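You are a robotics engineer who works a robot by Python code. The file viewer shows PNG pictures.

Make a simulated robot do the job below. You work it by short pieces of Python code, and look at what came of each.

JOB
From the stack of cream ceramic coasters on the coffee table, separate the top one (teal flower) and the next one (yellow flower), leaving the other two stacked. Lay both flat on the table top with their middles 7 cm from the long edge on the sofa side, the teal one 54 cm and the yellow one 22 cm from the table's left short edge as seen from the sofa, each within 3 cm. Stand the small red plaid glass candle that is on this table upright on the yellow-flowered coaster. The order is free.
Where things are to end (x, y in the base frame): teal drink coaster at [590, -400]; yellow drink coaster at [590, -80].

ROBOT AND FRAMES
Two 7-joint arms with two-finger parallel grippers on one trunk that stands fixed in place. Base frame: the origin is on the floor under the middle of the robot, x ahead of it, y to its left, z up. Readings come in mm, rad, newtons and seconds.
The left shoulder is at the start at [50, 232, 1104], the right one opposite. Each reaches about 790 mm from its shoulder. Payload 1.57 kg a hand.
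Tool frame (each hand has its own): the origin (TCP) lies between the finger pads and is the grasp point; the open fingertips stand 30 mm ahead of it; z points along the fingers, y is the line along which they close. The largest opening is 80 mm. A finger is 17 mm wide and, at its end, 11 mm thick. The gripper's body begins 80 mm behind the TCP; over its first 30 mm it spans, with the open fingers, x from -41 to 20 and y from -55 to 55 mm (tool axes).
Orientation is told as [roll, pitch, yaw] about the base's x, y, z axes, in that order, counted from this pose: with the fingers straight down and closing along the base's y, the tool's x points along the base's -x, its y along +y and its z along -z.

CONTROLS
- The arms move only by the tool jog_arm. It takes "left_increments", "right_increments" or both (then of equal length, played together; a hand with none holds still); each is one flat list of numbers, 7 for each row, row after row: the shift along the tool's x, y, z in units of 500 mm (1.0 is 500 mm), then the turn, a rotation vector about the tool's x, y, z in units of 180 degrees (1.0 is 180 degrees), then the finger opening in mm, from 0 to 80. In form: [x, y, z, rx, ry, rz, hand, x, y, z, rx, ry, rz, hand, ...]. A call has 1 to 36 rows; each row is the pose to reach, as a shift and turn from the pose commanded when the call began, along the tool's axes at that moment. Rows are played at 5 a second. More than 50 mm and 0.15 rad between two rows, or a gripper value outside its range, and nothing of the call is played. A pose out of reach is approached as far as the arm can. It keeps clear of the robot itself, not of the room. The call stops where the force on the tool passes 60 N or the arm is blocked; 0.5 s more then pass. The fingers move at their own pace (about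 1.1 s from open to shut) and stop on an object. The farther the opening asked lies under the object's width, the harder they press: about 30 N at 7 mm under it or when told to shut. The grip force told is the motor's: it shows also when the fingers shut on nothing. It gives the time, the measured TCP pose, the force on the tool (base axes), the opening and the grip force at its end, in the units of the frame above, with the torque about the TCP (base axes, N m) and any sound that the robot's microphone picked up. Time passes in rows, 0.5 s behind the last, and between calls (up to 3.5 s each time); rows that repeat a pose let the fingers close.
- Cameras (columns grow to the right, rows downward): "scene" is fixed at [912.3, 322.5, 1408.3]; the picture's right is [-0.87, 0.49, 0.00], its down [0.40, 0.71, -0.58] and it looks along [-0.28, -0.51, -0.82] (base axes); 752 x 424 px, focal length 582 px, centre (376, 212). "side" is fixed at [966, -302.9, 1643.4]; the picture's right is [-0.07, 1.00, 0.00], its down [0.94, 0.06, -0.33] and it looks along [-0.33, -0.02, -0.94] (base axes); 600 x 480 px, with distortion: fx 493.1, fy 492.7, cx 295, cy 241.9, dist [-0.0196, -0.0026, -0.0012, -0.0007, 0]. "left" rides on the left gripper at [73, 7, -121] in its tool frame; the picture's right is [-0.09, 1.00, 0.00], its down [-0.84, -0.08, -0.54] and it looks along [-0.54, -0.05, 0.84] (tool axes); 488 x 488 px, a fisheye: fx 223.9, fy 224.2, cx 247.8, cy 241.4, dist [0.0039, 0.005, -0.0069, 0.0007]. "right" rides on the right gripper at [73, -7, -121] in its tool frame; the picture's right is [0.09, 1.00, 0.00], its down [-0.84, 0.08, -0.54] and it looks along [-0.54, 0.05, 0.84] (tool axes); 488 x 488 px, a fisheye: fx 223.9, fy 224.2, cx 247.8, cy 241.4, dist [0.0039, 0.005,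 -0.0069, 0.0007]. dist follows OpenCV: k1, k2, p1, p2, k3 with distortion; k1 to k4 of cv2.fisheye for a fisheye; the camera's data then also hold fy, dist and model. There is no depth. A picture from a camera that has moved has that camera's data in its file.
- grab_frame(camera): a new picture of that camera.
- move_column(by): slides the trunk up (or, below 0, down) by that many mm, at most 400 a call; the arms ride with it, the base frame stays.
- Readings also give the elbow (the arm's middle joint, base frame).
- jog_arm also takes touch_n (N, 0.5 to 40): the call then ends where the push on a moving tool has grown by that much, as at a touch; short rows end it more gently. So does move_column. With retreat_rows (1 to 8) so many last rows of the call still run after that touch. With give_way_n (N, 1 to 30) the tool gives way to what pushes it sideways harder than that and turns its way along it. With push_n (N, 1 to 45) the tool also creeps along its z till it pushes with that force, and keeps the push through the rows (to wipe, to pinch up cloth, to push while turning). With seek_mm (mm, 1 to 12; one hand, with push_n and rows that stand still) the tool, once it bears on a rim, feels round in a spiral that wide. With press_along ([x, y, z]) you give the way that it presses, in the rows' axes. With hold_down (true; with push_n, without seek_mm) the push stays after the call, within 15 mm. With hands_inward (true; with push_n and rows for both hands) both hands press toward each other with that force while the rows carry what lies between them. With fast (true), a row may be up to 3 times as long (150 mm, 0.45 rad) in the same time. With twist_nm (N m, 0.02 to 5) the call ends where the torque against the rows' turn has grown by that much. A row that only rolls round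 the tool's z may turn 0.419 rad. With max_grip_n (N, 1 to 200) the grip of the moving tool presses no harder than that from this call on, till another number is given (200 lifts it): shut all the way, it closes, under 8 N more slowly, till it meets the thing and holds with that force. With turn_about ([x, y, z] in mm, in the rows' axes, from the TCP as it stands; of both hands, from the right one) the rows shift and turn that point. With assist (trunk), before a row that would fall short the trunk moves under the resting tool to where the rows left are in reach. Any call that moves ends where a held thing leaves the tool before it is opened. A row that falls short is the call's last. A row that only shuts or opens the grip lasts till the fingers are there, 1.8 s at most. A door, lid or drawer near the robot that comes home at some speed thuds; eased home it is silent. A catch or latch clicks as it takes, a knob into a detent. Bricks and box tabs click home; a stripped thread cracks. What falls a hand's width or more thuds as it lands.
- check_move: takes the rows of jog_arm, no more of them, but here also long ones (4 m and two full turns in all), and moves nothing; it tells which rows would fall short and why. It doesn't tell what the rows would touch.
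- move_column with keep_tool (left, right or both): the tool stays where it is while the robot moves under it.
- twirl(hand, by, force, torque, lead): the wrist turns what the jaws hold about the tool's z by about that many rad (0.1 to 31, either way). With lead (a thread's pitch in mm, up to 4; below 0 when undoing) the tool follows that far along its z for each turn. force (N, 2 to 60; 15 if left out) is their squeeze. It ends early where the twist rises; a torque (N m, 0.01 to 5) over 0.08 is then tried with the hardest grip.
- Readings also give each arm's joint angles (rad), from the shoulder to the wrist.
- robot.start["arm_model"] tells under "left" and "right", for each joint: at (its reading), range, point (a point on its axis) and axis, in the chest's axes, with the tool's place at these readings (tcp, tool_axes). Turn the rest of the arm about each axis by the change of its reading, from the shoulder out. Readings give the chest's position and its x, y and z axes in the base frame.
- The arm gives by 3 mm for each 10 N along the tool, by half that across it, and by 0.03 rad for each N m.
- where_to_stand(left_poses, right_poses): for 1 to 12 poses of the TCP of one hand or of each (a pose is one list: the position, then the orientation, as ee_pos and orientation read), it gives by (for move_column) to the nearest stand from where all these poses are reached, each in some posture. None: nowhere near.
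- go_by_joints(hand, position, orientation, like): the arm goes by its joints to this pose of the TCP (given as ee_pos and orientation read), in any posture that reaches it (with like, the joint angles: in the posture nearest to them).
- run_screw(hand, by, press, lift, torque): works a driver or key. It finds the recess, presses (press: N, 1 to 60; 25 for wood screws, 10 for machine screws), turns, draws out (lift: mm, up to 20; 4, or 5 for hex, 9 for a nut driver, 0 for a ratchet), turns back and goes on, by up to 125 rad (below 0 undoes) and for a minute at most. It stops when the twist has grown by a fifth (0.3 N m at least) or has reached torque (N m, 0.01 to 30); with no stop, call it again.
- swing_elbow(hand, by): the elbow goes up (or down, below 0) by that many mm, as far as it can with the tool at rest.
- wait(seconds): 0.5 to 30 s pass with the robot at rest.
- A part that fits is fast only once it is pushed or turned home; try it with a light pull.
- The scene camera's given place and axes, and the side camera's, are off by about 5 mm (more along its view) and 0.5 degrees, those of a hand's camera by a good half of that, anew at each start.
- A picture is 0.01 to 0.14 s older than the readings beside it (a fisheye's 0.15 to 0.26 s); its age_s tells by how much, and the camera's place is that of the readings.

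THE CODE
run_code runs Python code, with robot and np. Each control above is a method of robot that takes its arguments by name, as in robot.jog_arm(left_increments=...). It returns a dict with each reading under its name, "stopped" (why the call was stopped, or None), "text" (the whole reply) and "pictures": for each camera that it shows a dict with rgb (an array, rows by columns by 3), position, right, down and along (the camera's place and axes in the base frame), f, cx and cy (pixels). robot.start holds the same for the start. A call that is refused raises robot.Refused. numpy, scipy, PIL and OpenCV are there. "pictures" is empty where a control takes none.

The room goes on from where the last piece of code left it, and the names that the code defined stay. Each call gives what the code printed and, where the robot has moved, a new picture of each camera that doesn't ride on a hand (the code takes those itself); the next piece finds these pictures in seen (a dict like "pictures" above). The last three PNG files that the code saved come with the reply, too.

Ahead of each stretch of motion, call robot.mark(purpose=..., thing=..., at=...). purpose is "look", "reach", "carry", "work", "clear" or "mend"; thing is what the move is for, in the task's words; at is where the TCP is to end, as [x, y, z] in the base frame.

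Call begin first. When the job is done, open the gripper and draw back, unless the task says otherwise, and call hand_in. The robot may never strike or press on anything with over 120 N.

Request:
begin()

```text
The code runs in /workdir/runs/start0.
time: 0.0
left_ee_pos: [347.5, 15.1, 713.6]
left_orientation: [-0.001, -0.001, -0.001]
left_contact_force: [0.4, -0.6, 0.2]
left_ft_torque: [-0.01, -0.02, -0.02]
left_gripper_width: 80.0
left_grasp_force: 0.1
left_joint angles: [0.37, 0.012, -0.805, 1.714, 0.293, -1.953, 0.878]
left_elbow: [171.7, 218.3, 833.6]
right_ee_pos: [292.9, -288.0, 735.9]
right_orientation: [0.0, 0.0, 0.0]
right_contact_force: [1.1, -1.7, 0.2]
right_ft_torque: [0.01, -0.05, 0.03]
right_gripper_width: 80.3
right_grasp_force: 0.0
right_joint angles: [0.239, 1.134, -0.7, 2.215, 0.974, -1.508, 0.867]
right_elbow: [94.8, -494.0, 975.4]
trunk travel left (down, up): [-273.0, 170.0]
chest position: [0.5, 0.1, 1103.7]
chest axes: [[1.0, -0.0002, 0.0], [0.0002, 1.0, 0.0], [0.0, 0.0, 1.0]]
at 0 s; pictures: scene, side
```

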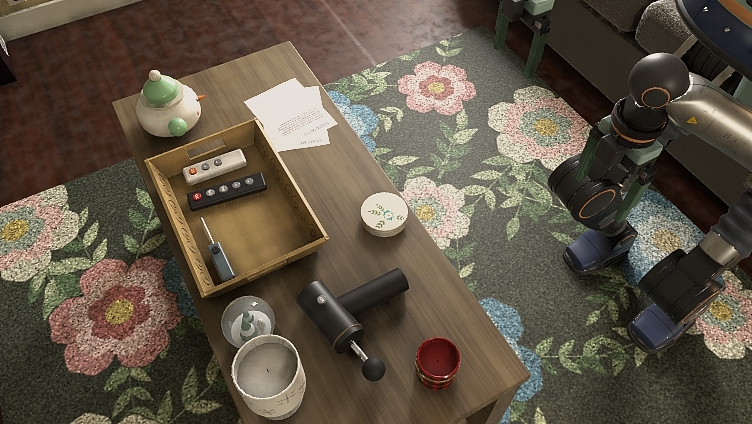

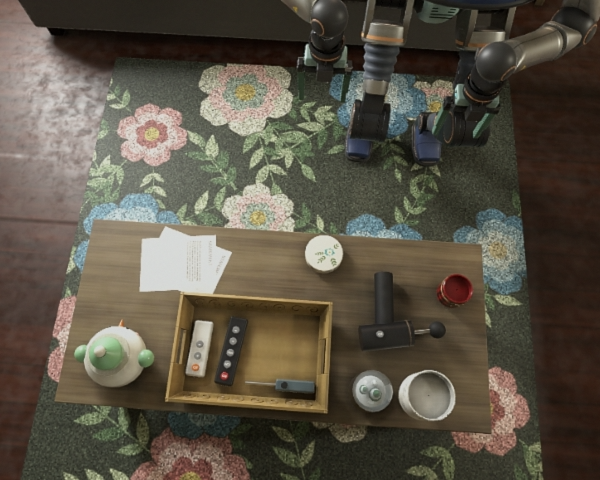

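```python
import cv2, json
from PIL import Image
print(robot.start.keys())
for k,v in robot.start.items():
    if k not in('pictures','text'): print(k,v)
P=robot.start['pictures']
for k,v in P.items():
    print(k,{a:(b if a!='rgb' else b.shape) for a,b in v.items()})
def crop(p,x0,y0,x1,y1,s,name):
    im=Image.fromarray(np.asarray(p['rgb']).astype(np.uint8)).crop((x0,y0,x1,y1)).resize(((x1-x0)*s,(y1-y0)*s),Image.BICUBIC); im.save(name)
crop(P['scene'],340,170,440,260,10,'a.png')
crop(P['side'],280,215,370,295,10,'b.png')
crop(P['scene'],390,315,490,405,10,'c.png')
```

```text
dict_keys(['stopped', 'text', 'time', 'left_ee_pos', 'left_orientation', 'left_contact_force', 'left_ft_torque', 'left_gripper_width', 'left_grasp_force', 'left_joint angles', 'left_elbow', 'right_ee_pos', 'right_orientation', 'right_contact_force', 'right_ft_torque', 'right_gripper_width', 'right_grasp_force', 'right_joint angles', 'right_elbow', 'trunk travel left (down, up)', 'chest position', 'chest axes', 'pictures', 'arm_model'])
stopped None
time 0.0
left_ee_pos [347.5, 15.1, 713.6]
left_orientation [-0.001, -0.001, -0.001]
left_contact_force [0.4, -0.6, 0.2]
left_ft_torque [-0.01, -0.02, -0.02]
left_gripper_width 80.0
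left_grasp_force 0.1
left_joint angles [0.37, 0.012, -0.805, 1.714, 0.293, -1.953, 0.878]
left_elbow [171.7, 218.3, 833.6]
right_ee_pos [292.9, -288.0, 735.9]
right_orientation [0.0, 0.0, 0.0]
right_contact_force [1.1, -1.7, 0.2]
right_ft_torque [0.01, -0.05, 0.03]
right_gripper_width 80.3
right_grasp_force 0.0
right_joint angles [0.239, 1.134, -0.7, 2.215, 0.974, -1.508, 0.867]
right_elbow [94.8, -494.0, 975.4]
trunk travel left (down, up) [-273.0, 170.0]
chest position [0.5, 0.1, 1103.7]
chest axes [[1.0, -0.0002, 0.0], [0.0002, 1.0, 0.0], [0.0, 0.0, 1.0]]
arm_model {'left': {'at': [0.37018, 0.01152, -0.80372, 1.71339, 0.29304, -1.95337, 0.8786], 'range': [[-1.15192, 2.96706], [-0.40143, 2.56563], [-2.56563, 2.56563], [0.03491, 2.51327], [-2.86234, 2.86234], [-2.00713, 2.00713], [-3.00197, 3.00197]], 'point': [[50.0, 167.7, 0.0], [50.0, 232.1, 0.0], [82.0, 233.1, -82.4], [169.5, 221.1, -269.7], [232.5, 154.1, -253.4], [347.2, 15.7, -181.1], [347.2, 15.7, -236.1]], 'axis': [[0.0, -1.0, 0.0], [0.9323, 0.0, 0.3617], [-0.3617, -0.0115, 0.9322], [-0.6684, -0.6939, -0.2679], [-0.592, 0.7143, -0.3733], [-0.77, -0.6381, 0.0], [0.0001, 0.0, 1.0]], 'slides': [False, False, False, False, False, False, False], 'tcp': [347.2, 15.7, -391.1], 'tool_axes': [[-1.0, 0.0002, 0.0001], [0.0002, 1.0, 0.0], [-0.0001, 0.0, -1.0]]}, 'right': {'at': [0.23894, 1.13481, -0.70058, 2.21552, 0.97407, -1.50866, 0.8683], 'range': [[-1.15192, 2.96706], [-0.40143, 2.56563], [-2.56563, 2.56563], [0.03491, 2.51327], [-2.86234, 2.86234], [-2.00713, 2.00713], [-3.00197, 3.00197]], 'point': [[50.0, -167.7, 0.0], [50.0, -232.1, 0.0], [58.8, -312.2, -36.3], [97.1, -493.6, -128.6], [168.0, -435.3, -145.5], [292.8, -287.6, -157.6], [292.8, -287.6, -212.6]], 'axis': [[0.0, -1.0, 0.0], [-0.9716, 0.0, -0.2367], [0.1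, -0.9065, -0.4103], [0.4624, -0.3228, 0.8258], [0.6442, 0.7623, -0.0627], [0.7638, -0.6454, 0.0005], [0.0, -0.0008, -1.0]], 'slides': [False, False, False, False, False, False, False], 'tcp': [292.8, -287.7, -367.6], 'tool_axes': [[-1.0, -0.001, 0.0], [-0.001, 1.0, -0.0008], [0.0, -0.0008, -1.0]]}}
scene {'position': array([ 912.3,  322.5, 1408.3]), 'right': array([-0.8743,  0.4855,  0.    ]), 'down': array([ 0.3962,  0.7135, -0.5779]), 'along': array([-0.2806, -0.5052, -0.8161]), 'f': 582.5, 'cx': 376.0, 'cy': 212.0, 'age_s': 0.088, 'rgb': (424, 752, 3)}
right {'position': array([ 218.9, -294.1,  856.9]), 'right': array([-9.410e-02,  9.956e-01, -5.000e-04]), 'down': array([0.8369, 0.0792, 0.5415]), 'along': array([ 0.5392,  0.0505, -0.8407]), 'f': 223.9, 'cx': 247.8, 'cy': 241.4, 'fy': 224.2, 'dist': array([ 0.0039,  0.005 , -0.0069,  0.0007]), 'model': 'fisheye', 'age_s': 0.226, 'rgb': (488, 488, 3)}
left {'position': array([273.6,  21.5, 833.4]), 'right': array([9.130e-02, 9.958e-01, 7.000e-04]), 'down': array([ 0.8371, -0.0772,  0.5415]), 'along': array([ 0.5393, -0.0489, -0.8407]), 'f': 223.9, 'cx': 247.8, 'cy': 241.4, 'fy': 224.2, 'dist': array([ 0.0039,  0.005 , -0.0069,  0.0007]), 'model': 'fisheye', 'age_s': 0.209, 'rgb': (488, 488, 3)}
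side {'position': array([ 966. , -302.9, 1643.4]), 'right': array([-0.0685,  0.9977,  0.    ]), 'down': array([ 0.9424,  0.0647, -0.3283]), 'along': array([-0.3275, -0.0225, -0.9446]), 'f': 493.1, 'cx': 295.0, 'cy': 241.9, 'fy': 492.7, 'dist': array([-0.0196, -0.0026, -0.0012, -0.0007,  0.    ]), 'model': 'radial', 'age_s': 0.107, 'rgb': (480, 600, 3)}
at 0 s; pictures: a.png, b.png, c.png
```

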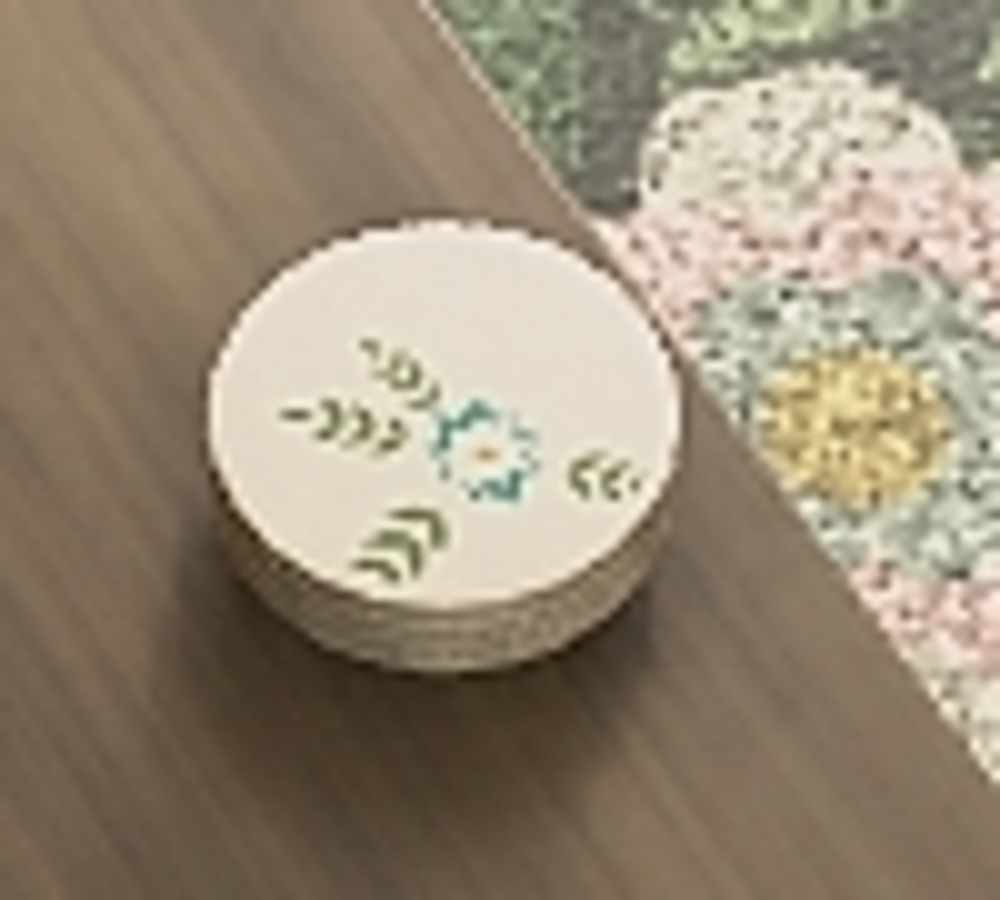

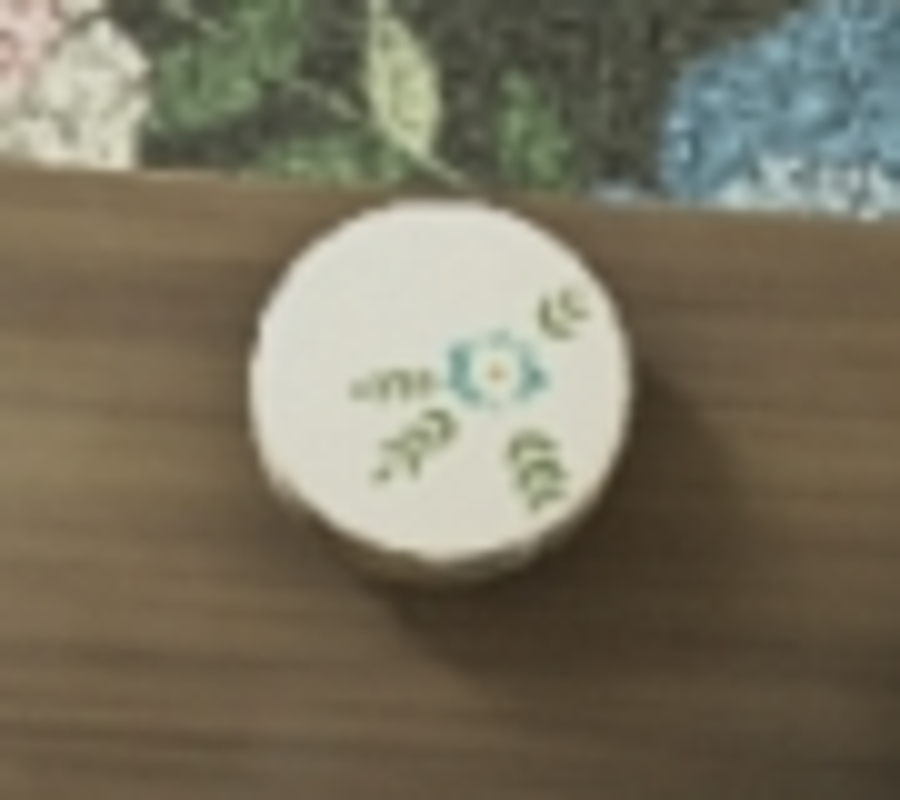

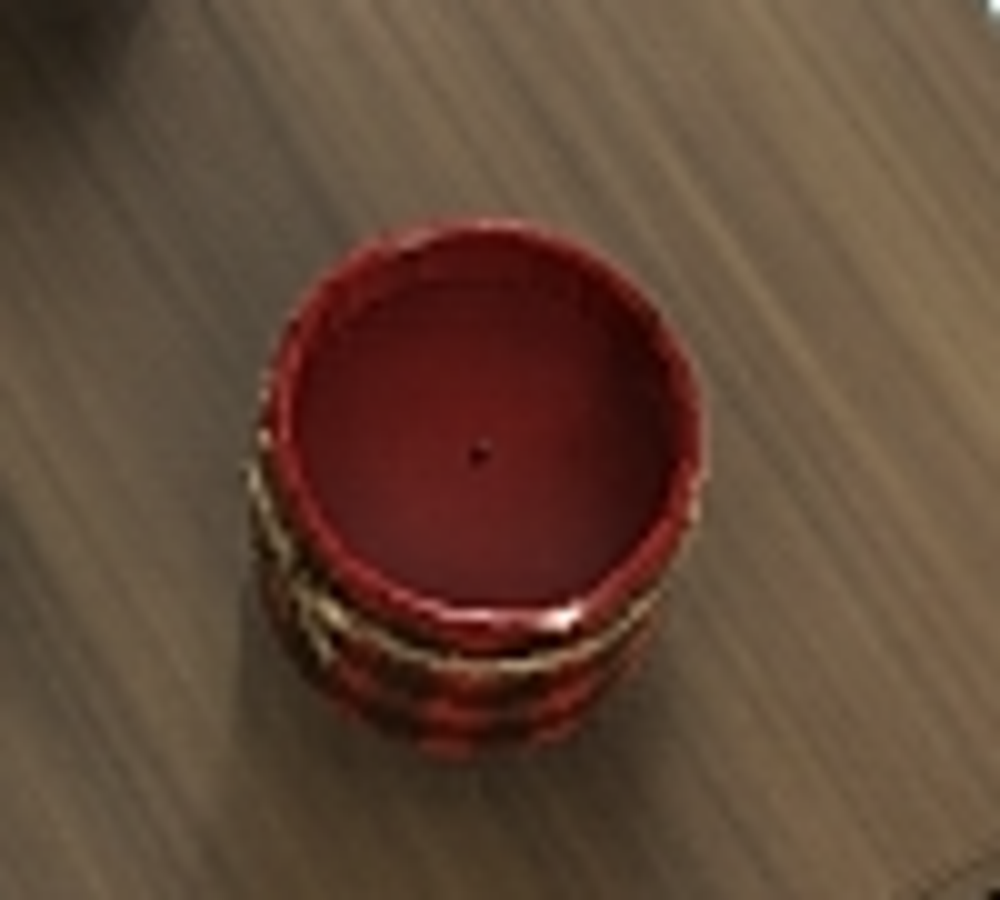

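```python
def ray(p,u,v):
    f=p['f']; fy=p.get('fy',f); m=p.get('model')
    K=np.array([[f,0,p['cx']],[0,fy,p['cy']],[0,0,1.]])
    pt=np.array([[[u,v]]],float)
    if m=='fisheye': x,y=cv2.fisheye.undistortPoints(pt,K,np.array(p['dist'],float)).ravel()
    elif m=='radial': x,y=cv2.undistortPoints(pt,K,np.array(p['dist'],float)).ravel()
    else: x,y=(u-p['cx'])/f,(v-p['cy'])/fy
    d=x*np.array(p['right'])+y*np.array(p['down'])+np.array(p['along'])
    return np.array(p['position'],float),d/np.linalg.norm(d)
def proj(p,X):
    X=np.atleast_2d(np.array(X,float))-np.array(p['position'])
    C=np.stack([X@np.array(p['right']),X@np.array(p['down']),X@np.array(p['along'])],1)
    f=p['f']; fy=p.get('fy',f); m=p.get('model')
    K=np.array([[f,0,p['cx']],[0,fy,p['cy']],[0,0,1.]])
    if m=='fisheye':
        r=np.hypot(C[:,0],C[:,1]); th=np.arctan2(r,C[:,2]); k=p['dist']
        td=th*(1+k[0]*th**2+k[1]*th**4+k[2]*th**6+k[3]*th**8)
        return np.stack([p['cx']+f*td*C[:,0]/r,p['cy']+fy*td*C[:,1]/r],1)
    d=np.array(p['dist'],float) if m=='radial' else np.zeros(5)
    return cv2.projectPoints(C,np.zeros(3),np.zeros(3),K,d)[0][:,0]
def tri(*obs):
    A=np.zeros((3,3));b=np.zeros(3);rs=[ray(*o) for o in obs]
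    for o,d in rs:
        M=np.eye(3)-np.outer(d,d);A+=M;b+=M@o
    X=np.linalg.solve(A,b)
    return X.round(1),[round(float(np.linalg.norm(np.cross(X-o,d))),1) for o,d in rs]
def onz(p,u,v,z):
    o,d=ray(p,u,v); return o+d*(z-o[2])/d[2]
S,D=P['scene'],P['side']
print('flower',tri((S,340+48.5-.5,170+45.4-.5),(D,280+49.7-.5,215+37.2-.5)))
print('stack top',tri((S,340+44.6-.5,170+41.2-.5),(D,280+44.1-.5,215+37.8-.5)))
print('candle rim',tri((S,390+48.7-.5,315+42.5-.5),(D,457,289)))
print('corner near left',tri((S,529,375),(D,481,244)))
print('corner near right',tri((S,290,41),(D,93,220)))
print('corner far right',tri((S,112,102),(D,55,401)))
crop(P['side'],420,230,510,320,10,'a.png')
crop(P['left'],0,0,488,488,2,'b.png')
crop(P['right'],0,0,488,488,2,'c.png')
```

```text
flower (array([ 574.2, -243.2,  465.2]), [3.3, 3.3])
stack top (array([ 575.6, -257.1,  463. ]), [3.7, 3.7])
candle rim (array([657.8,  62.8, 503.3]), [4.9, 4.9])
corner near left (array([521.8, 147.4, 446.4]), [2.2, 2.2])
corner near right (array([ 510.9, -874.8,  422.2]), [6.7, 6.7])
corner far right (array([ 975. , -870.4,  427.3]), [6.0, 6.0])
at 0 s; pictures: a.png, b.png, c.png
```

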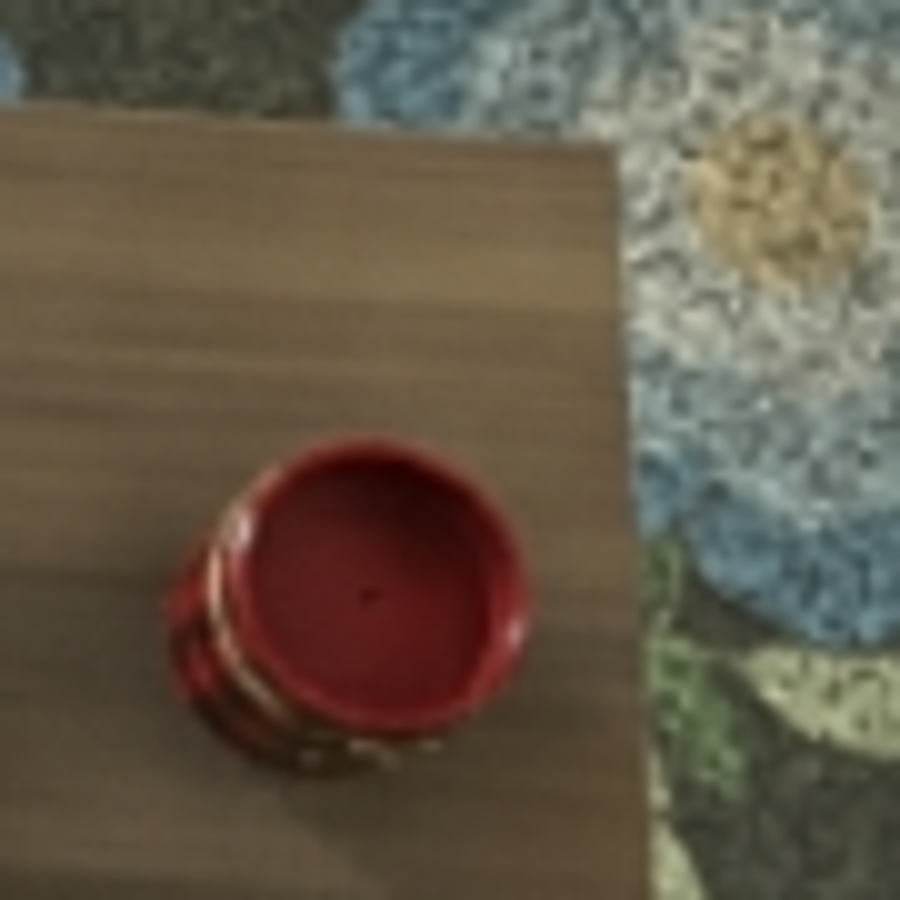

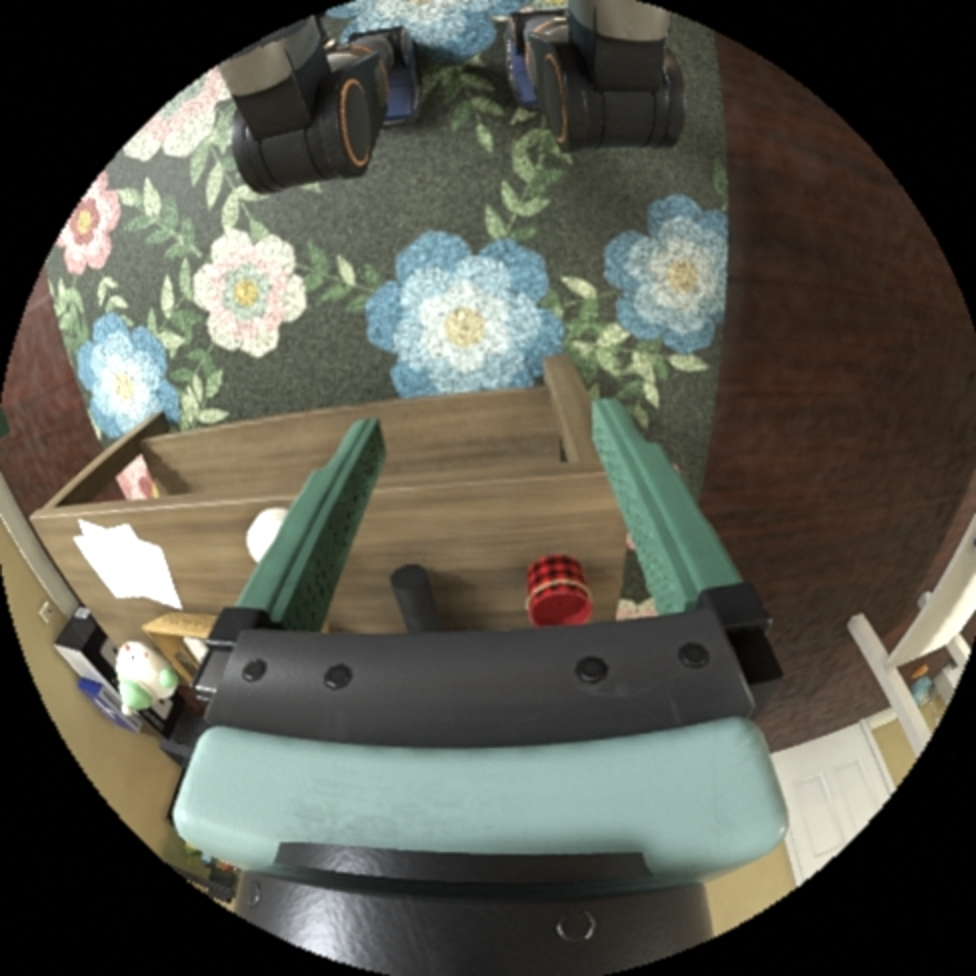

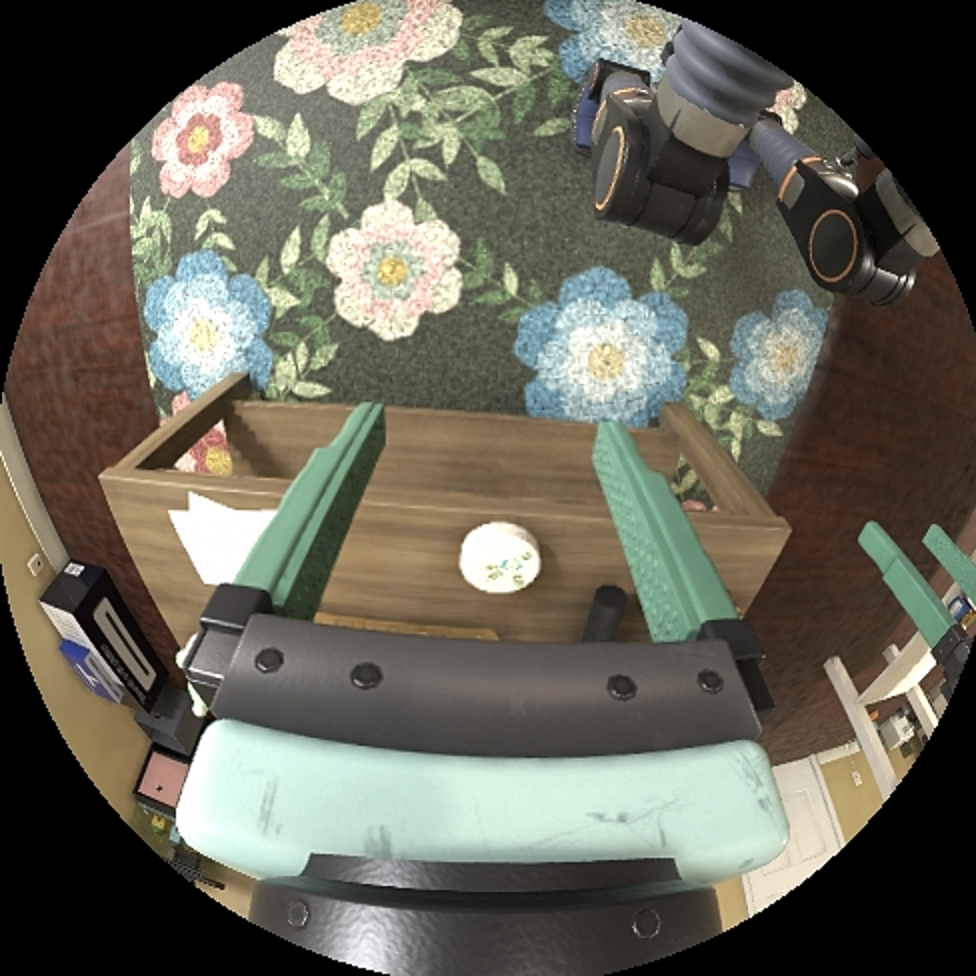

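```python
from PIL import ImageDraw
L,R=P['left'],P['right']
def sheet(items,name,h=14,s=10,cols=4):
    W=2*h*s; rows=(len(items)+cols-1)//cols
    out=Image.new('RGB',(W*cols,W*rows))
    for i,(p,u,v,lab) in enumerate(items):
        x0,y0=int(round(u))-h,int(round(v))-h
        im=Image.fromarray(np.asarray(p['rgb']).astype(np.uint8)).crop((x0,y0,x0+2*h,y0+2*h)).resize((W,W),Image.BICUBIC)
        d=ImageDraw.Draw(im); cx,cy=(u-x0+.5)*s,(v-y0+.5)*s
        d.ellipse([cx-3,cy-3,cx+3,cy+3],outline=(255,0,255)); d.text((3,3),f'{lab} {u:.1f},{v:.1f}',fill=(0,255,255))
        out.paste(im,((i%cols)*W,(i//cols)*W))
    out.save(name)
obs={
'cNL':{'scene':(529,375),'side':(481,244.3),'right':(395,263)},
'cNR':{'scene':(290,41),'side':(93,220),'right':(50,236.5),'left':(15,258)},
'cFR':{'scene':(112,102),'side':(55,401)},
'cFL':{'side':(491,433)},
'flw':{'scene':(388,214.9),'side':(329.2,251.7),'right':(255.5,283)},
'fPink':{'scene':(436,87),'side':(152,134),'right':(99.5,69.5),'left':(42,110)},
'fWhite':{'scene':(425,212),'side':(258,218),'right':(196,134.5),'left':(123,145.5)},
'fBig':{'scene':(546,127),'side':(244,92),'right':(181,9)},
'fBlueL':{'side':(497,251),'right':(392,178),'left':(341,137)},
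'fBlueM':{'right':(301.5,180),'left':(231.5,163.5)},
'fBlueR':{'right':(101.5,168),'left':(62,192)},
}
sheet([(P[c],u,v,k+' '+c) for k in list(obs)[:5] for c,(u,v) in obs[k].items()],'a.png')
sheet([(P[c],u,v,k+' '+c) for k in list(obs)[5:] for c,(u,v) in obs[k].items()],'b.png')
```

```text
at 0 s; pictures: a.png, b.png
```

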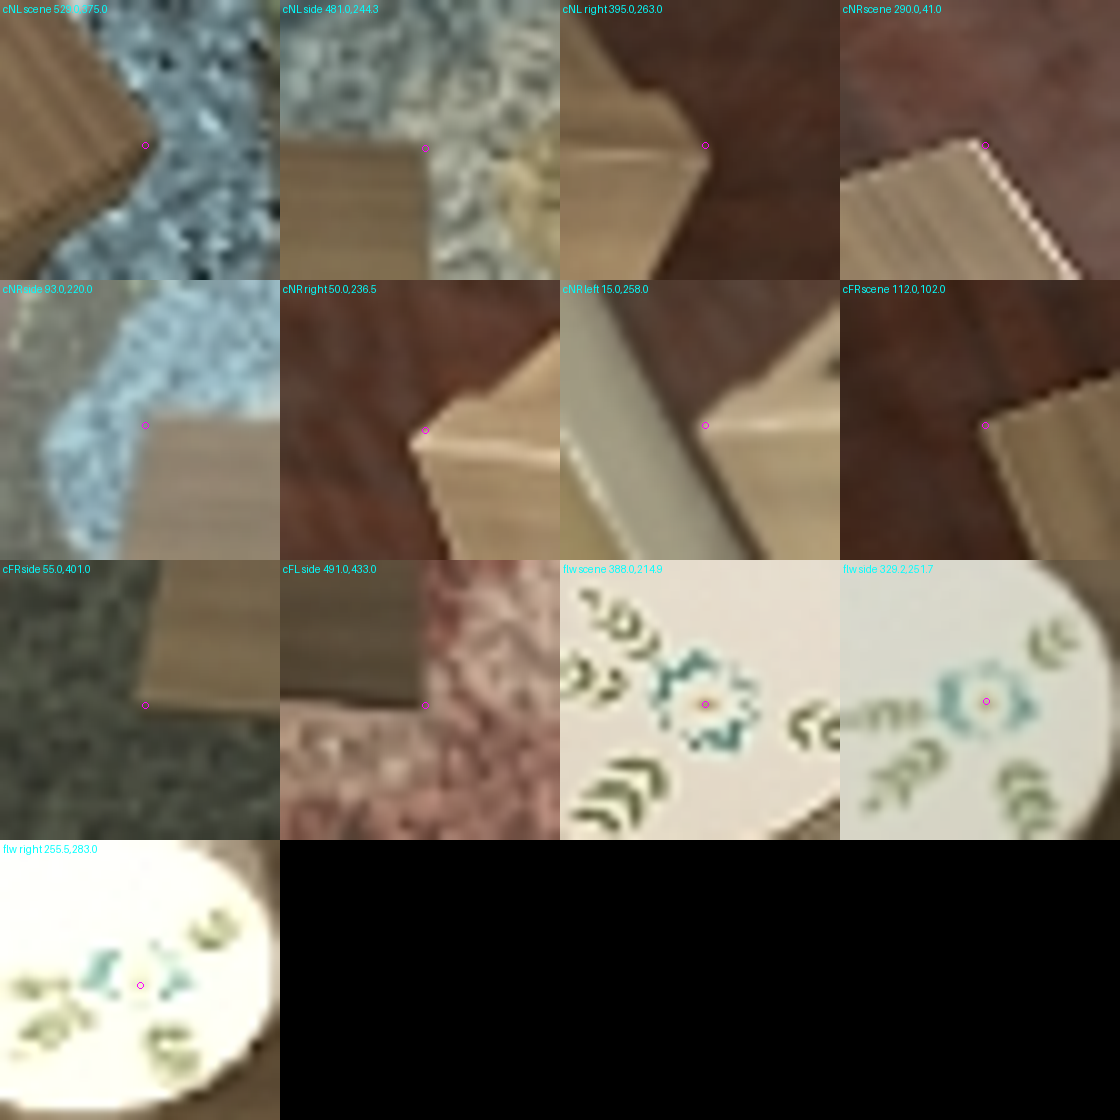

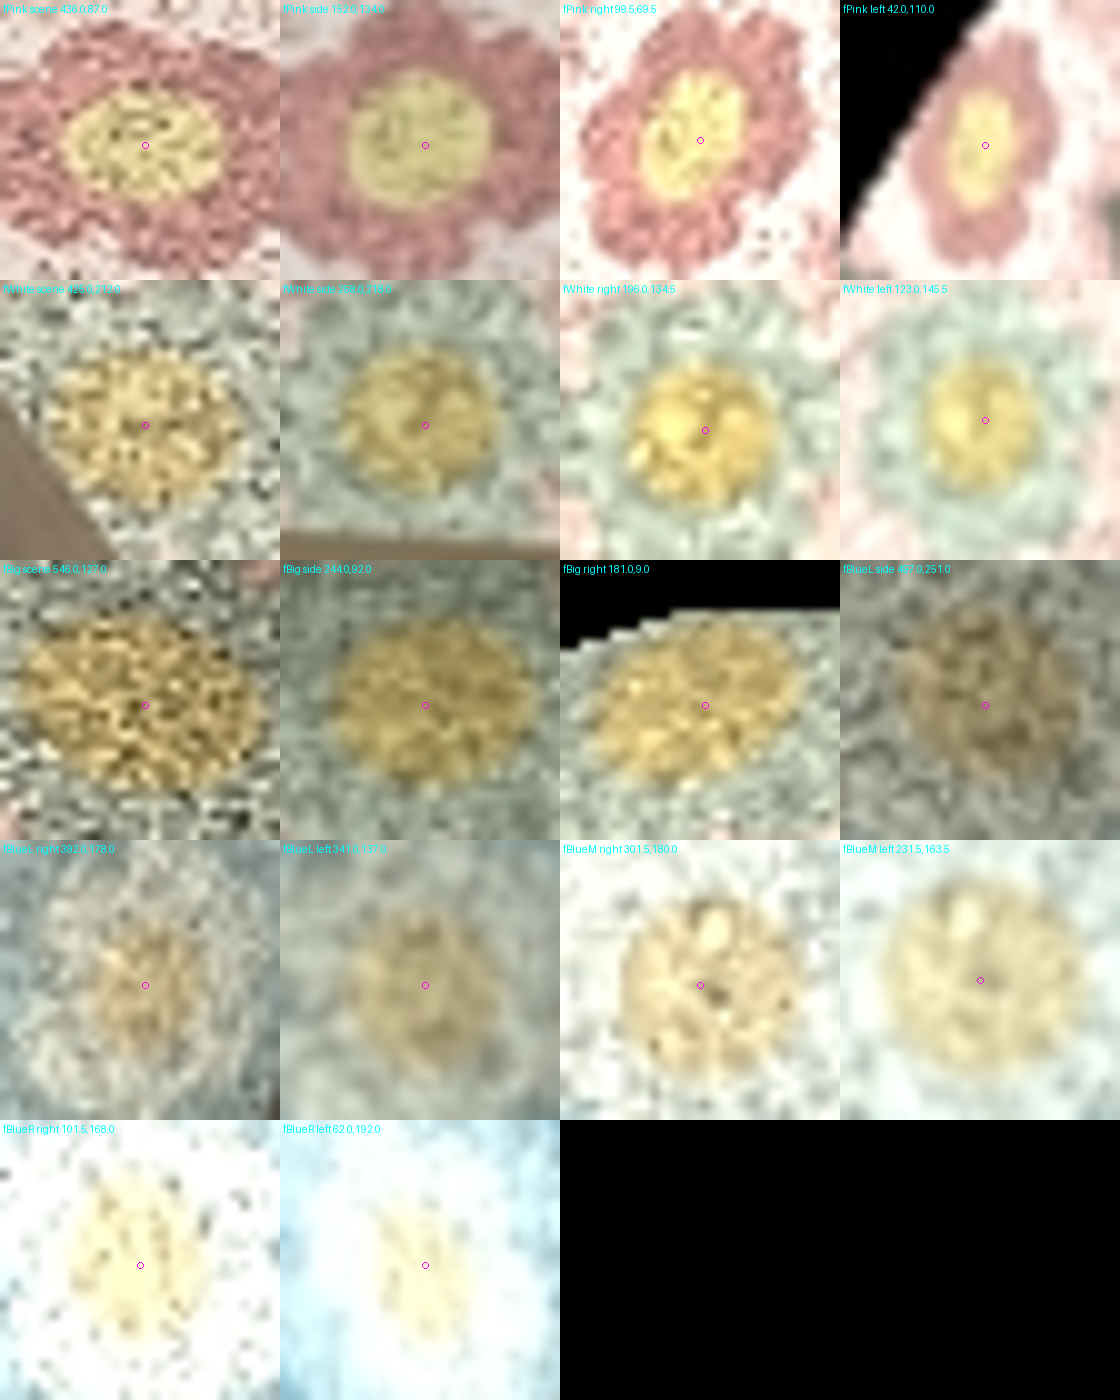

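```python
from scipy.optimize import least_squares
from scipy.spatial.transform import Rotation as Rot, Slerp
obs={
'cNL':{'scene':(529.8,374.3),'side':(481.2,244.0),'right':(395.4,264.0)},
'cNR':{'scene':(289.2,40.2),'side':(92.8,218.8),'right':(48.7,237.8),'left':(14.4,258.3)},
'cFR':{'scene':(111.5,101.9),'side':(54,400.7)},
'cFL':{'side':(490.8,433)},
'flw':{'scene':(388.2,214.9),'side':(329.2,251.7),'right':(255.3,282)},
'fPink':{'scene':(435.9,86.9),'side':(151.4,133.6),'right':(98.9,69.0),'left':(41.5,110.3)},
'fWhite':{'scene':(424.8,212.2),'side':(257.3,217.5),'right':(195.7,135),'left':(122.5,145.9)},
'fBig':{'scene':(545.6,126.8),'side':(244.7,91.9),'right':(180.2,8.9)},
'fBlueL':{'side':(497.4,249.8),'right':(392.2,178.3),'left':(341,137.6)},
'fBlueM':{'right':(302.4,180.3),'left':(231.8,163.1)},
'fBlueR':{'right':(101.3,167.3),'left':(61.7,192.8)},
}
cams=['scene','side','left','right']
def corr(p,c):
    q=dict(p); M=np.stack([p['right'],p['down'],p['along']],1)
    M2=M@Rot.from_rotvec(c[3:]).as_matrix()
    q['position']=np.array(p['position'])+M@c[:3]; q['right'],q['down'],q['along']=M2.T
    return q
def pts(x):
    x0,x1,y0,y1,zt,zr=x[24:30]
    d={'cNL':[x0,y1,zt],'cNR':[x0,y0,zt],'cFR':[x1,y0,zt],'cFL':[x1,y1,zt],'flw':x[30:33]}
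    for i,k in enumerate(['fPink','fWhite','fBig','fBlueL','fBlueM','fBlueR']): d[k]=[x[33+2*i],x[34+2*i],zr]
    return d
def res(x):
    r=[];d=pts(x)
    C={c:corr(P[c],x[6*i:6*i+6]) for i,c in enumerate(cams)}
    for k in obs:
        for c,uv in obs[k].items(): r+=list((proj(C[c],d[k])[0]-uv)/0.5)
    for i,c in enumerate(cams):
        s=1 if i<2 else .55
        r+=list(x[6*i:6*i+3]/(np.array([3.5,3.5,6])*s))+list(x[6*i+3:6*i+6]/(0.006*s))
    r+=[(x[29]-8)/6,(x[24]-520)/4,(x[27]-140)/4]
    return np.array(r)
x0=np.r_[np.zeros(24),520,975,-860,140,440,8,574,-243,465]
for k in ['fPink','fWhite','fBig','fBlueL','fBlueM','fBlueR']: x0=np.r_[x0,onz(R,*obs[k]['right'],8)[:2]]
sol=least_squares(res,x0,x_scale='jac'); x=sol.x
np.set_printoptions(precision=3,suppress=True,linewidth=160)
print(x[:24].reshape(4,6)); print(x[24:33]); print(np.sqrt(np.diag(np.linalg.inv(sol.jac.T@sol.jac)))[24:33]); print(sol.fun.round(1))
CC={c:x[6*i:6*i+6].copy() for i,c in enumerate(cams)}
Q={c:corr(P[c],CC[c]) for c in cams}
print('stack top',tri((Q['scene'],340+44.6-.5,170+41.2-.5),(Q['side'],280+44.1-.5,215+37.8-.5)))
print('candle rim',tri((Q['scene'],390+48.7-.5,315+42.5-.5),(Q['side'],457.2,287.7),(Q['left'],279.5,303)))
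```

```text
[[ 1.51  -2.477 -3.18  -0.001 -0.007  0.002]
 [-0.565 -0.725  7.381  0.001  0.    -0.001]
 [ 0.225  0.653  0.194 -0.     0.001 -0.002]
 [-0.713  0.152 -0.129  0.001 -0.003  0.004]]
[ 521.187  976.841 -861.405  143.798  445.162    3.413  577.401 -245.002  470.607]
[1.784 2.63  3.404 1.922 2.385 3.904 1.917 1.75  2.478]
[ 0.5  0.  -0.8 -0.1 -0.5  0.6 -0.8  0.2  0.8 -0.4  0.2 -0.9  0.3  0.4  0.3 -0.6 -0.3  0.3  0.2  0.1 -0.  -0.1 -0.2  0.1  0.3 -0.1  0.3  0.5 -0.2  0.2 -0.5
 -0.1 -0.1 -0.1  0.1 -0.3  0.2  0.   0.1  0.2 -0.   0.1 -0.5  0.3  0.5 -0.1 -0.4 -0.6 -0.1 -0.3 -0.1  0.4  0.1 -0.   0.1  0.1 -0.1 -0.1 -0.   0.1 -0.  -0.1
  0.4 -0.7 -0.5 -0.2 -1.2  0.3 -0.2 -0.2  1.2  0.2  0.  -0.2  0.1  0.3  0.1 -0.1  0.2 -0.5 -0.4  0.1 -0.   0.4 -0.9  1.2 -0.8  0.3  0.9]
stack top (array([ 579.2, -258.5,  469.2]), [0.2, 0.2])
candle rim (array([656.5,  59.3, 502. ]), [0.4, 1.2, 0.9])
at 0 s; pictures: none, as the robot has not moved
```

```python
def circ(c,r,z,n=90):
    a=np.linspace(0,2*np.pi,n); return np.stack([c[0]+r*np.cos(a),c[1]+r*np.sin(a),np.full(n,z)],1)
def over(p,curves,ctr,h,s):
    u,v=proj(p,ctr)[0]; x0,y0=int(u)-h,int(v)-h
    im=Image.fromarray(np.asarray(p['rgb']).astype(np.uint8)).crop((x0,y0,x0+2*h,y0+2*h)).resize((2*h*s,2*h*s),Image.BICUBIC)
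    d=ImageDraw.Draw(im)
    for i,c in enumerate(curves):
        q=(proj(p,c)-[x0,y0]+.5)*s
        for a,b in q: d.ellipse([a-1,b-1,a+1,b+1],fill=[(0,255,255),(255,0,255),(0,255,0),(0,0,255)][i%4])
    return im
def tile(ims,name,cols=2):
    w=max(i.width for i in ims);h=max(i.height for i in ims);rows=(len(ims)+cols-1)//cols
    o=Image.new('RGB',(w*cols,h*rows))
    for i,m in enumerate(ims): o.paste(m,((i%cols)*w,(i//cols)*h))
    o.save(name)
st=[579.2,-258.5]
tile([over(Q[c],[circ(st,47.5,470),circ(st,47.5,445)],st+[460],36,8) for c in cams],'a.png')
cd=[656.5,59.3]
tile([over(Q[c],[circ(cd,35,502),circ(cd,35,445)],cd+[475],36,8) for c in cams],'b.png')
# plan view
def plan(p,z,x0=440,x1=820,y0=-700,y1=200,s=1.5):
    xs=np.arange(x1,x0,-1/s); ys=np.arange(y1,y0,-1/s)
    G=np.stack(list(np.meshgrid(xs,ys,indexing='ij'))+[np.full((len(xs),len(ys)),z)],-1)
    uv=proj(p,G.reshape(-1,3)).reshape(len(xs),len(ys),2).astype(np.float32)
    im=Image.fromarray(cv2.remap(np.asarray(p['rgb']).astype(np.uint8),uv[...,0],uv[...,1],cv2.INTER_CUBIC))
    d=ImageDraw.Draw(im)
    for X in range(int(np.ceil(x0/50))*50,x1,50):
        for Y in range(int(np.ceil(y0/50))*50,y1,50):
            a,b=(y1-Y)*s,(x1-X)*s; d.line([a-3,b,a+3,b],fill=(0,255,255)); d.line([a,b-3,a,b+3],fill=(0,255,255))
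        d.text((2,(x1-X)*s),str(X),fill=(0,255,255))
    for Y in range(int(np.ceil(y0/50))*50,y1,50): d.text(((y1-Y)*s,2),str(Y),fill=(0,255,255))
    for c in ([590,-400],[590,-80]):
        a,b=(y1-c[1])*s,(x1-c[0])*s; d.ellipse([a-47.5*s,b-47.5*s,a+47.5*s,b+47.5*s],outline=(255,0,255))
    return im
tile([plan(Q['side'],445),plan(Q['scene'],445)],'c.png',1)
```

```text
at 0 s; pictures: a.png, b.png, c.png
```

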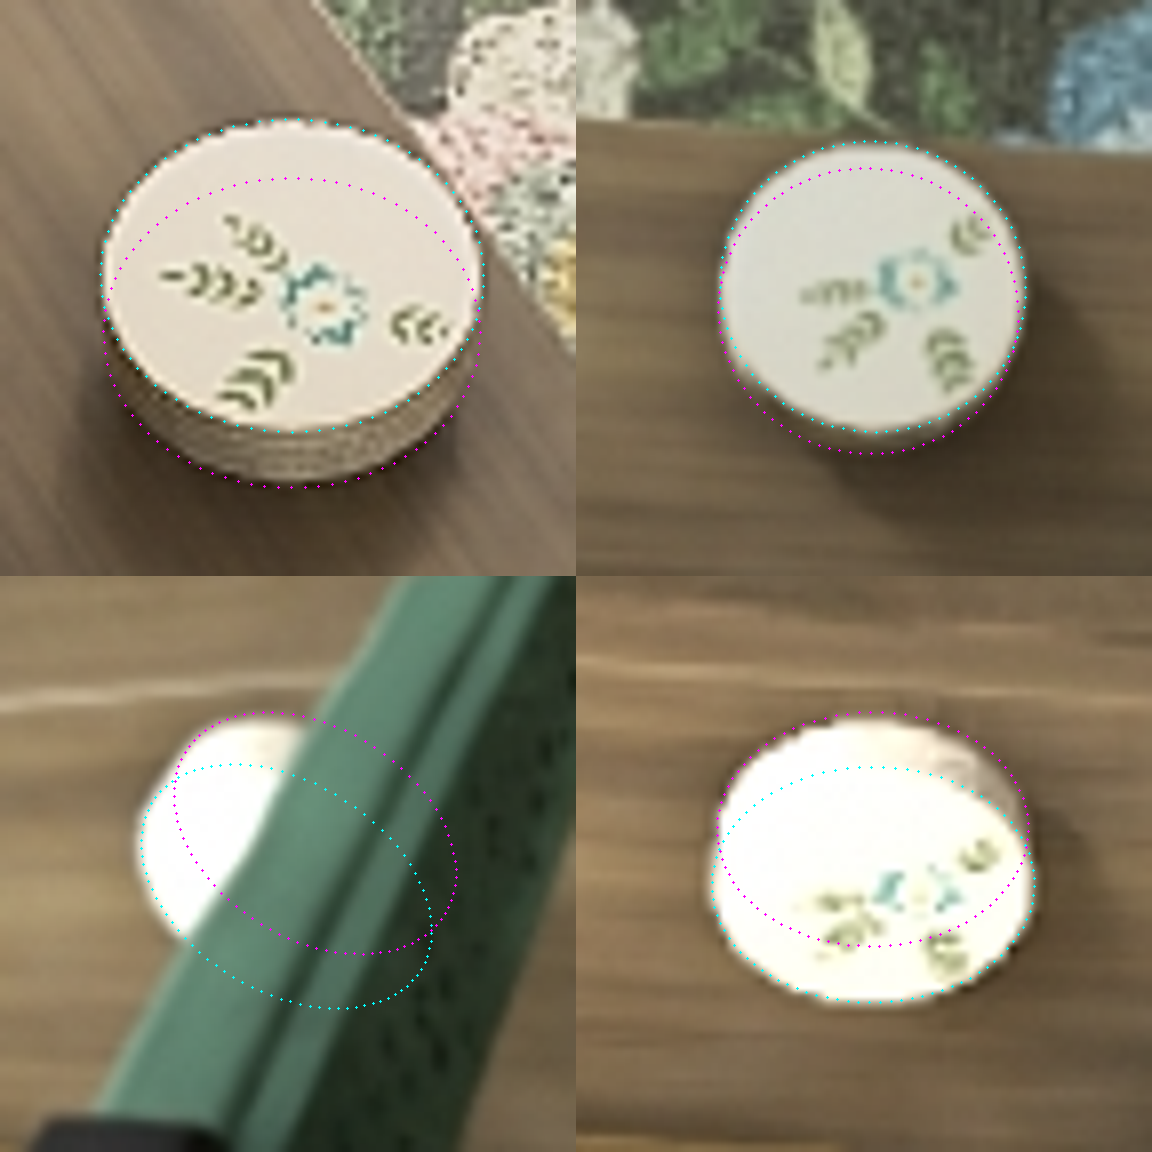

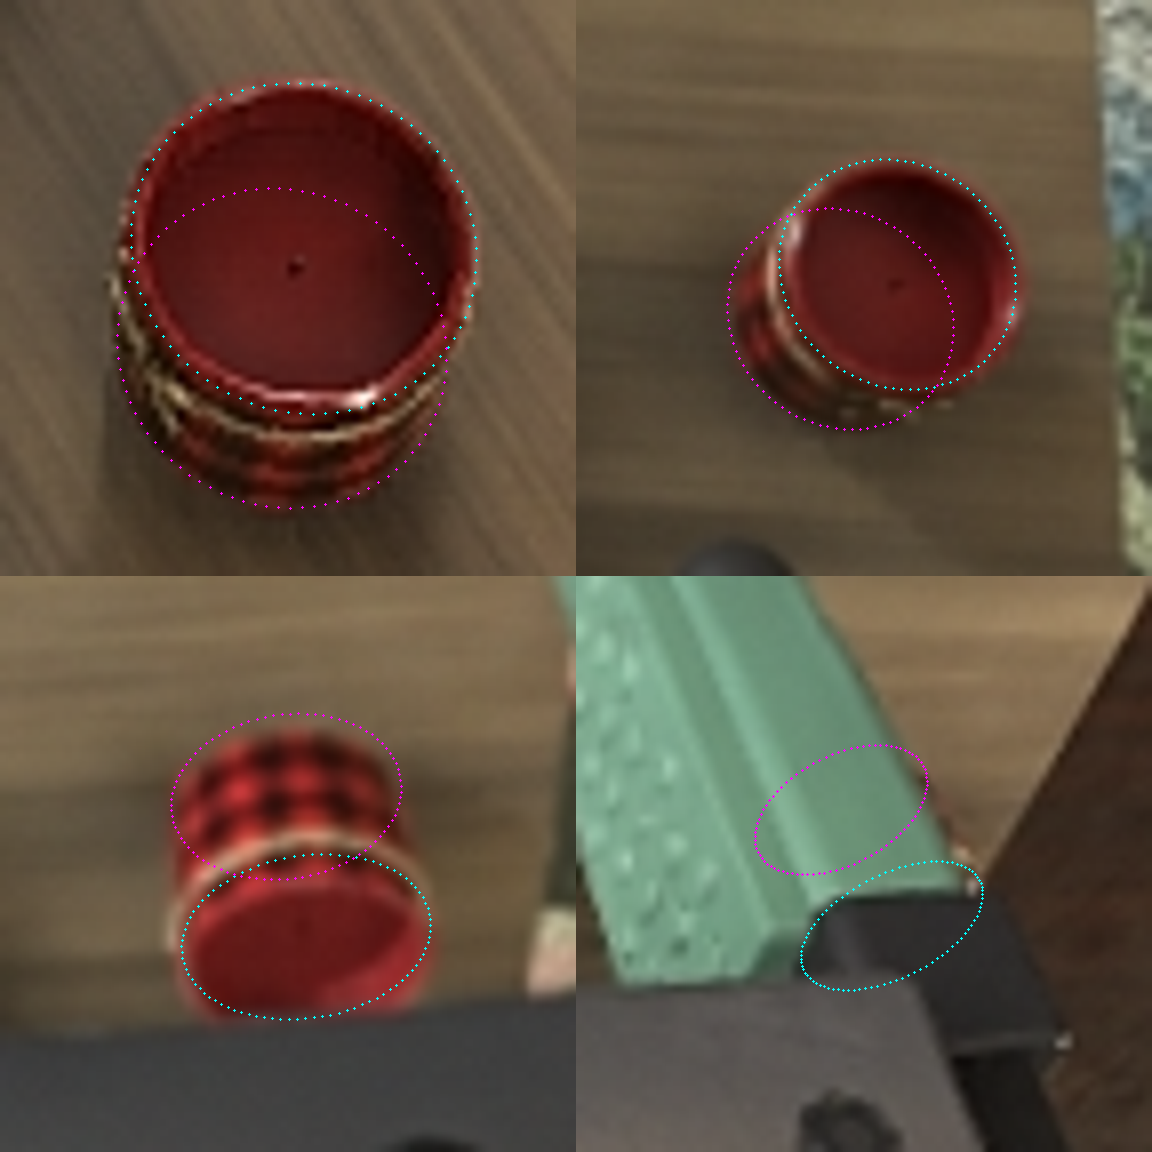

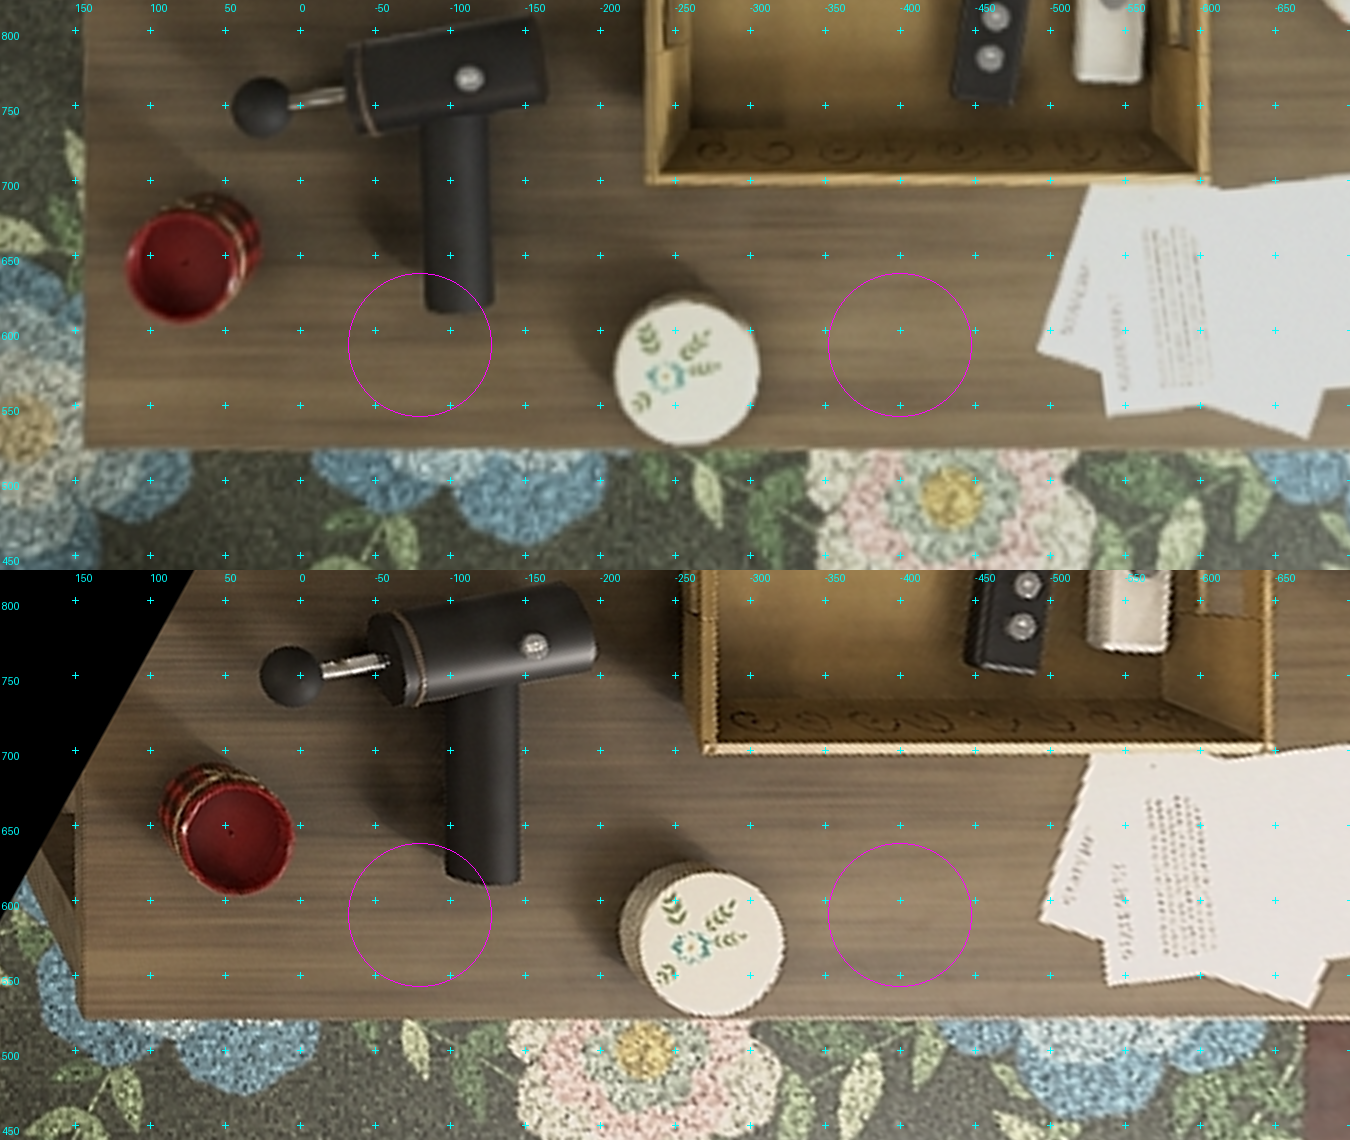

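```python
R0=np.diag([-1.,1,-1])
def o2R(o): return Rot.from_euler('xyz',o).as_matrix()@R0
def R2o(M): return Rot.from_matrix(M@R0.T).as_euler('xyz')
def RH(down,yaw=0,cam=-1):
    # fingers point along heading yaw, pitched down by 'down' deg; close in the vertical plane; cam=-1: camera on the right
    d=np.radians(down); z=np.array([np.cos(d),0,-np.sin(d)]); x=np.array([0,cam,0.]); y=np.cross(z,x)
    return Rot.from_euler('z',yaw,degrees=True).as_matrix()@np.stack([x,y,z],1)
def pose(p,M): return [float(a) for a in list(p)+list(R2o(M))]
print('knee',tri((Q['scene'],585,195),(Q['side'],368,120),(Q['right'],330,98)))
for cam in(-1,1):
  for yaw in(0,30):
    for nm,p,dn in[('pull',[632,-258,500],70),('pinch',[488,-258,467],0),('teal',[487,-400,450],0),('yel',[487,-75,450],0)]:
        r=robot.where_to_stand(right_poses=[pose(p,RH(dn,yaw if dn==0 else 0,cam))])
        print(cam,yaw,nm,r['text'])
crop(P['scene'],485,0,565,85,10,'a.png'); crop(P['right'],420,250,488,330,10,'b.png'); crop(P['right'],100,190,390,330,4,'c.png')
```

```text
knee (array([ 151.8, -137. ,  397.9]), [9.9, 13.4, 9.3])
-1 0 pull by: -200.0
-1 0 pinch by: -200.0
-1 0 teal by: -200.0
-1 0 yel by: None
-1 30 pull by: -200.0
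-1 30 pinch by: -200.0
-1 30 teal by: None
-1 30 yel by: -200.0
1 0 pull by: -200.0
1 0 pinch by: -200.0
1 0 teal by: -200.0
1 0 yel by: None
1 30 pull by: -200.0
1 30 pinch by: -200.0
1 30 teal by: None
1 30 yel by: -200.0
at 0 s; pictures: scene, side, a.png, b.png, c.png
```

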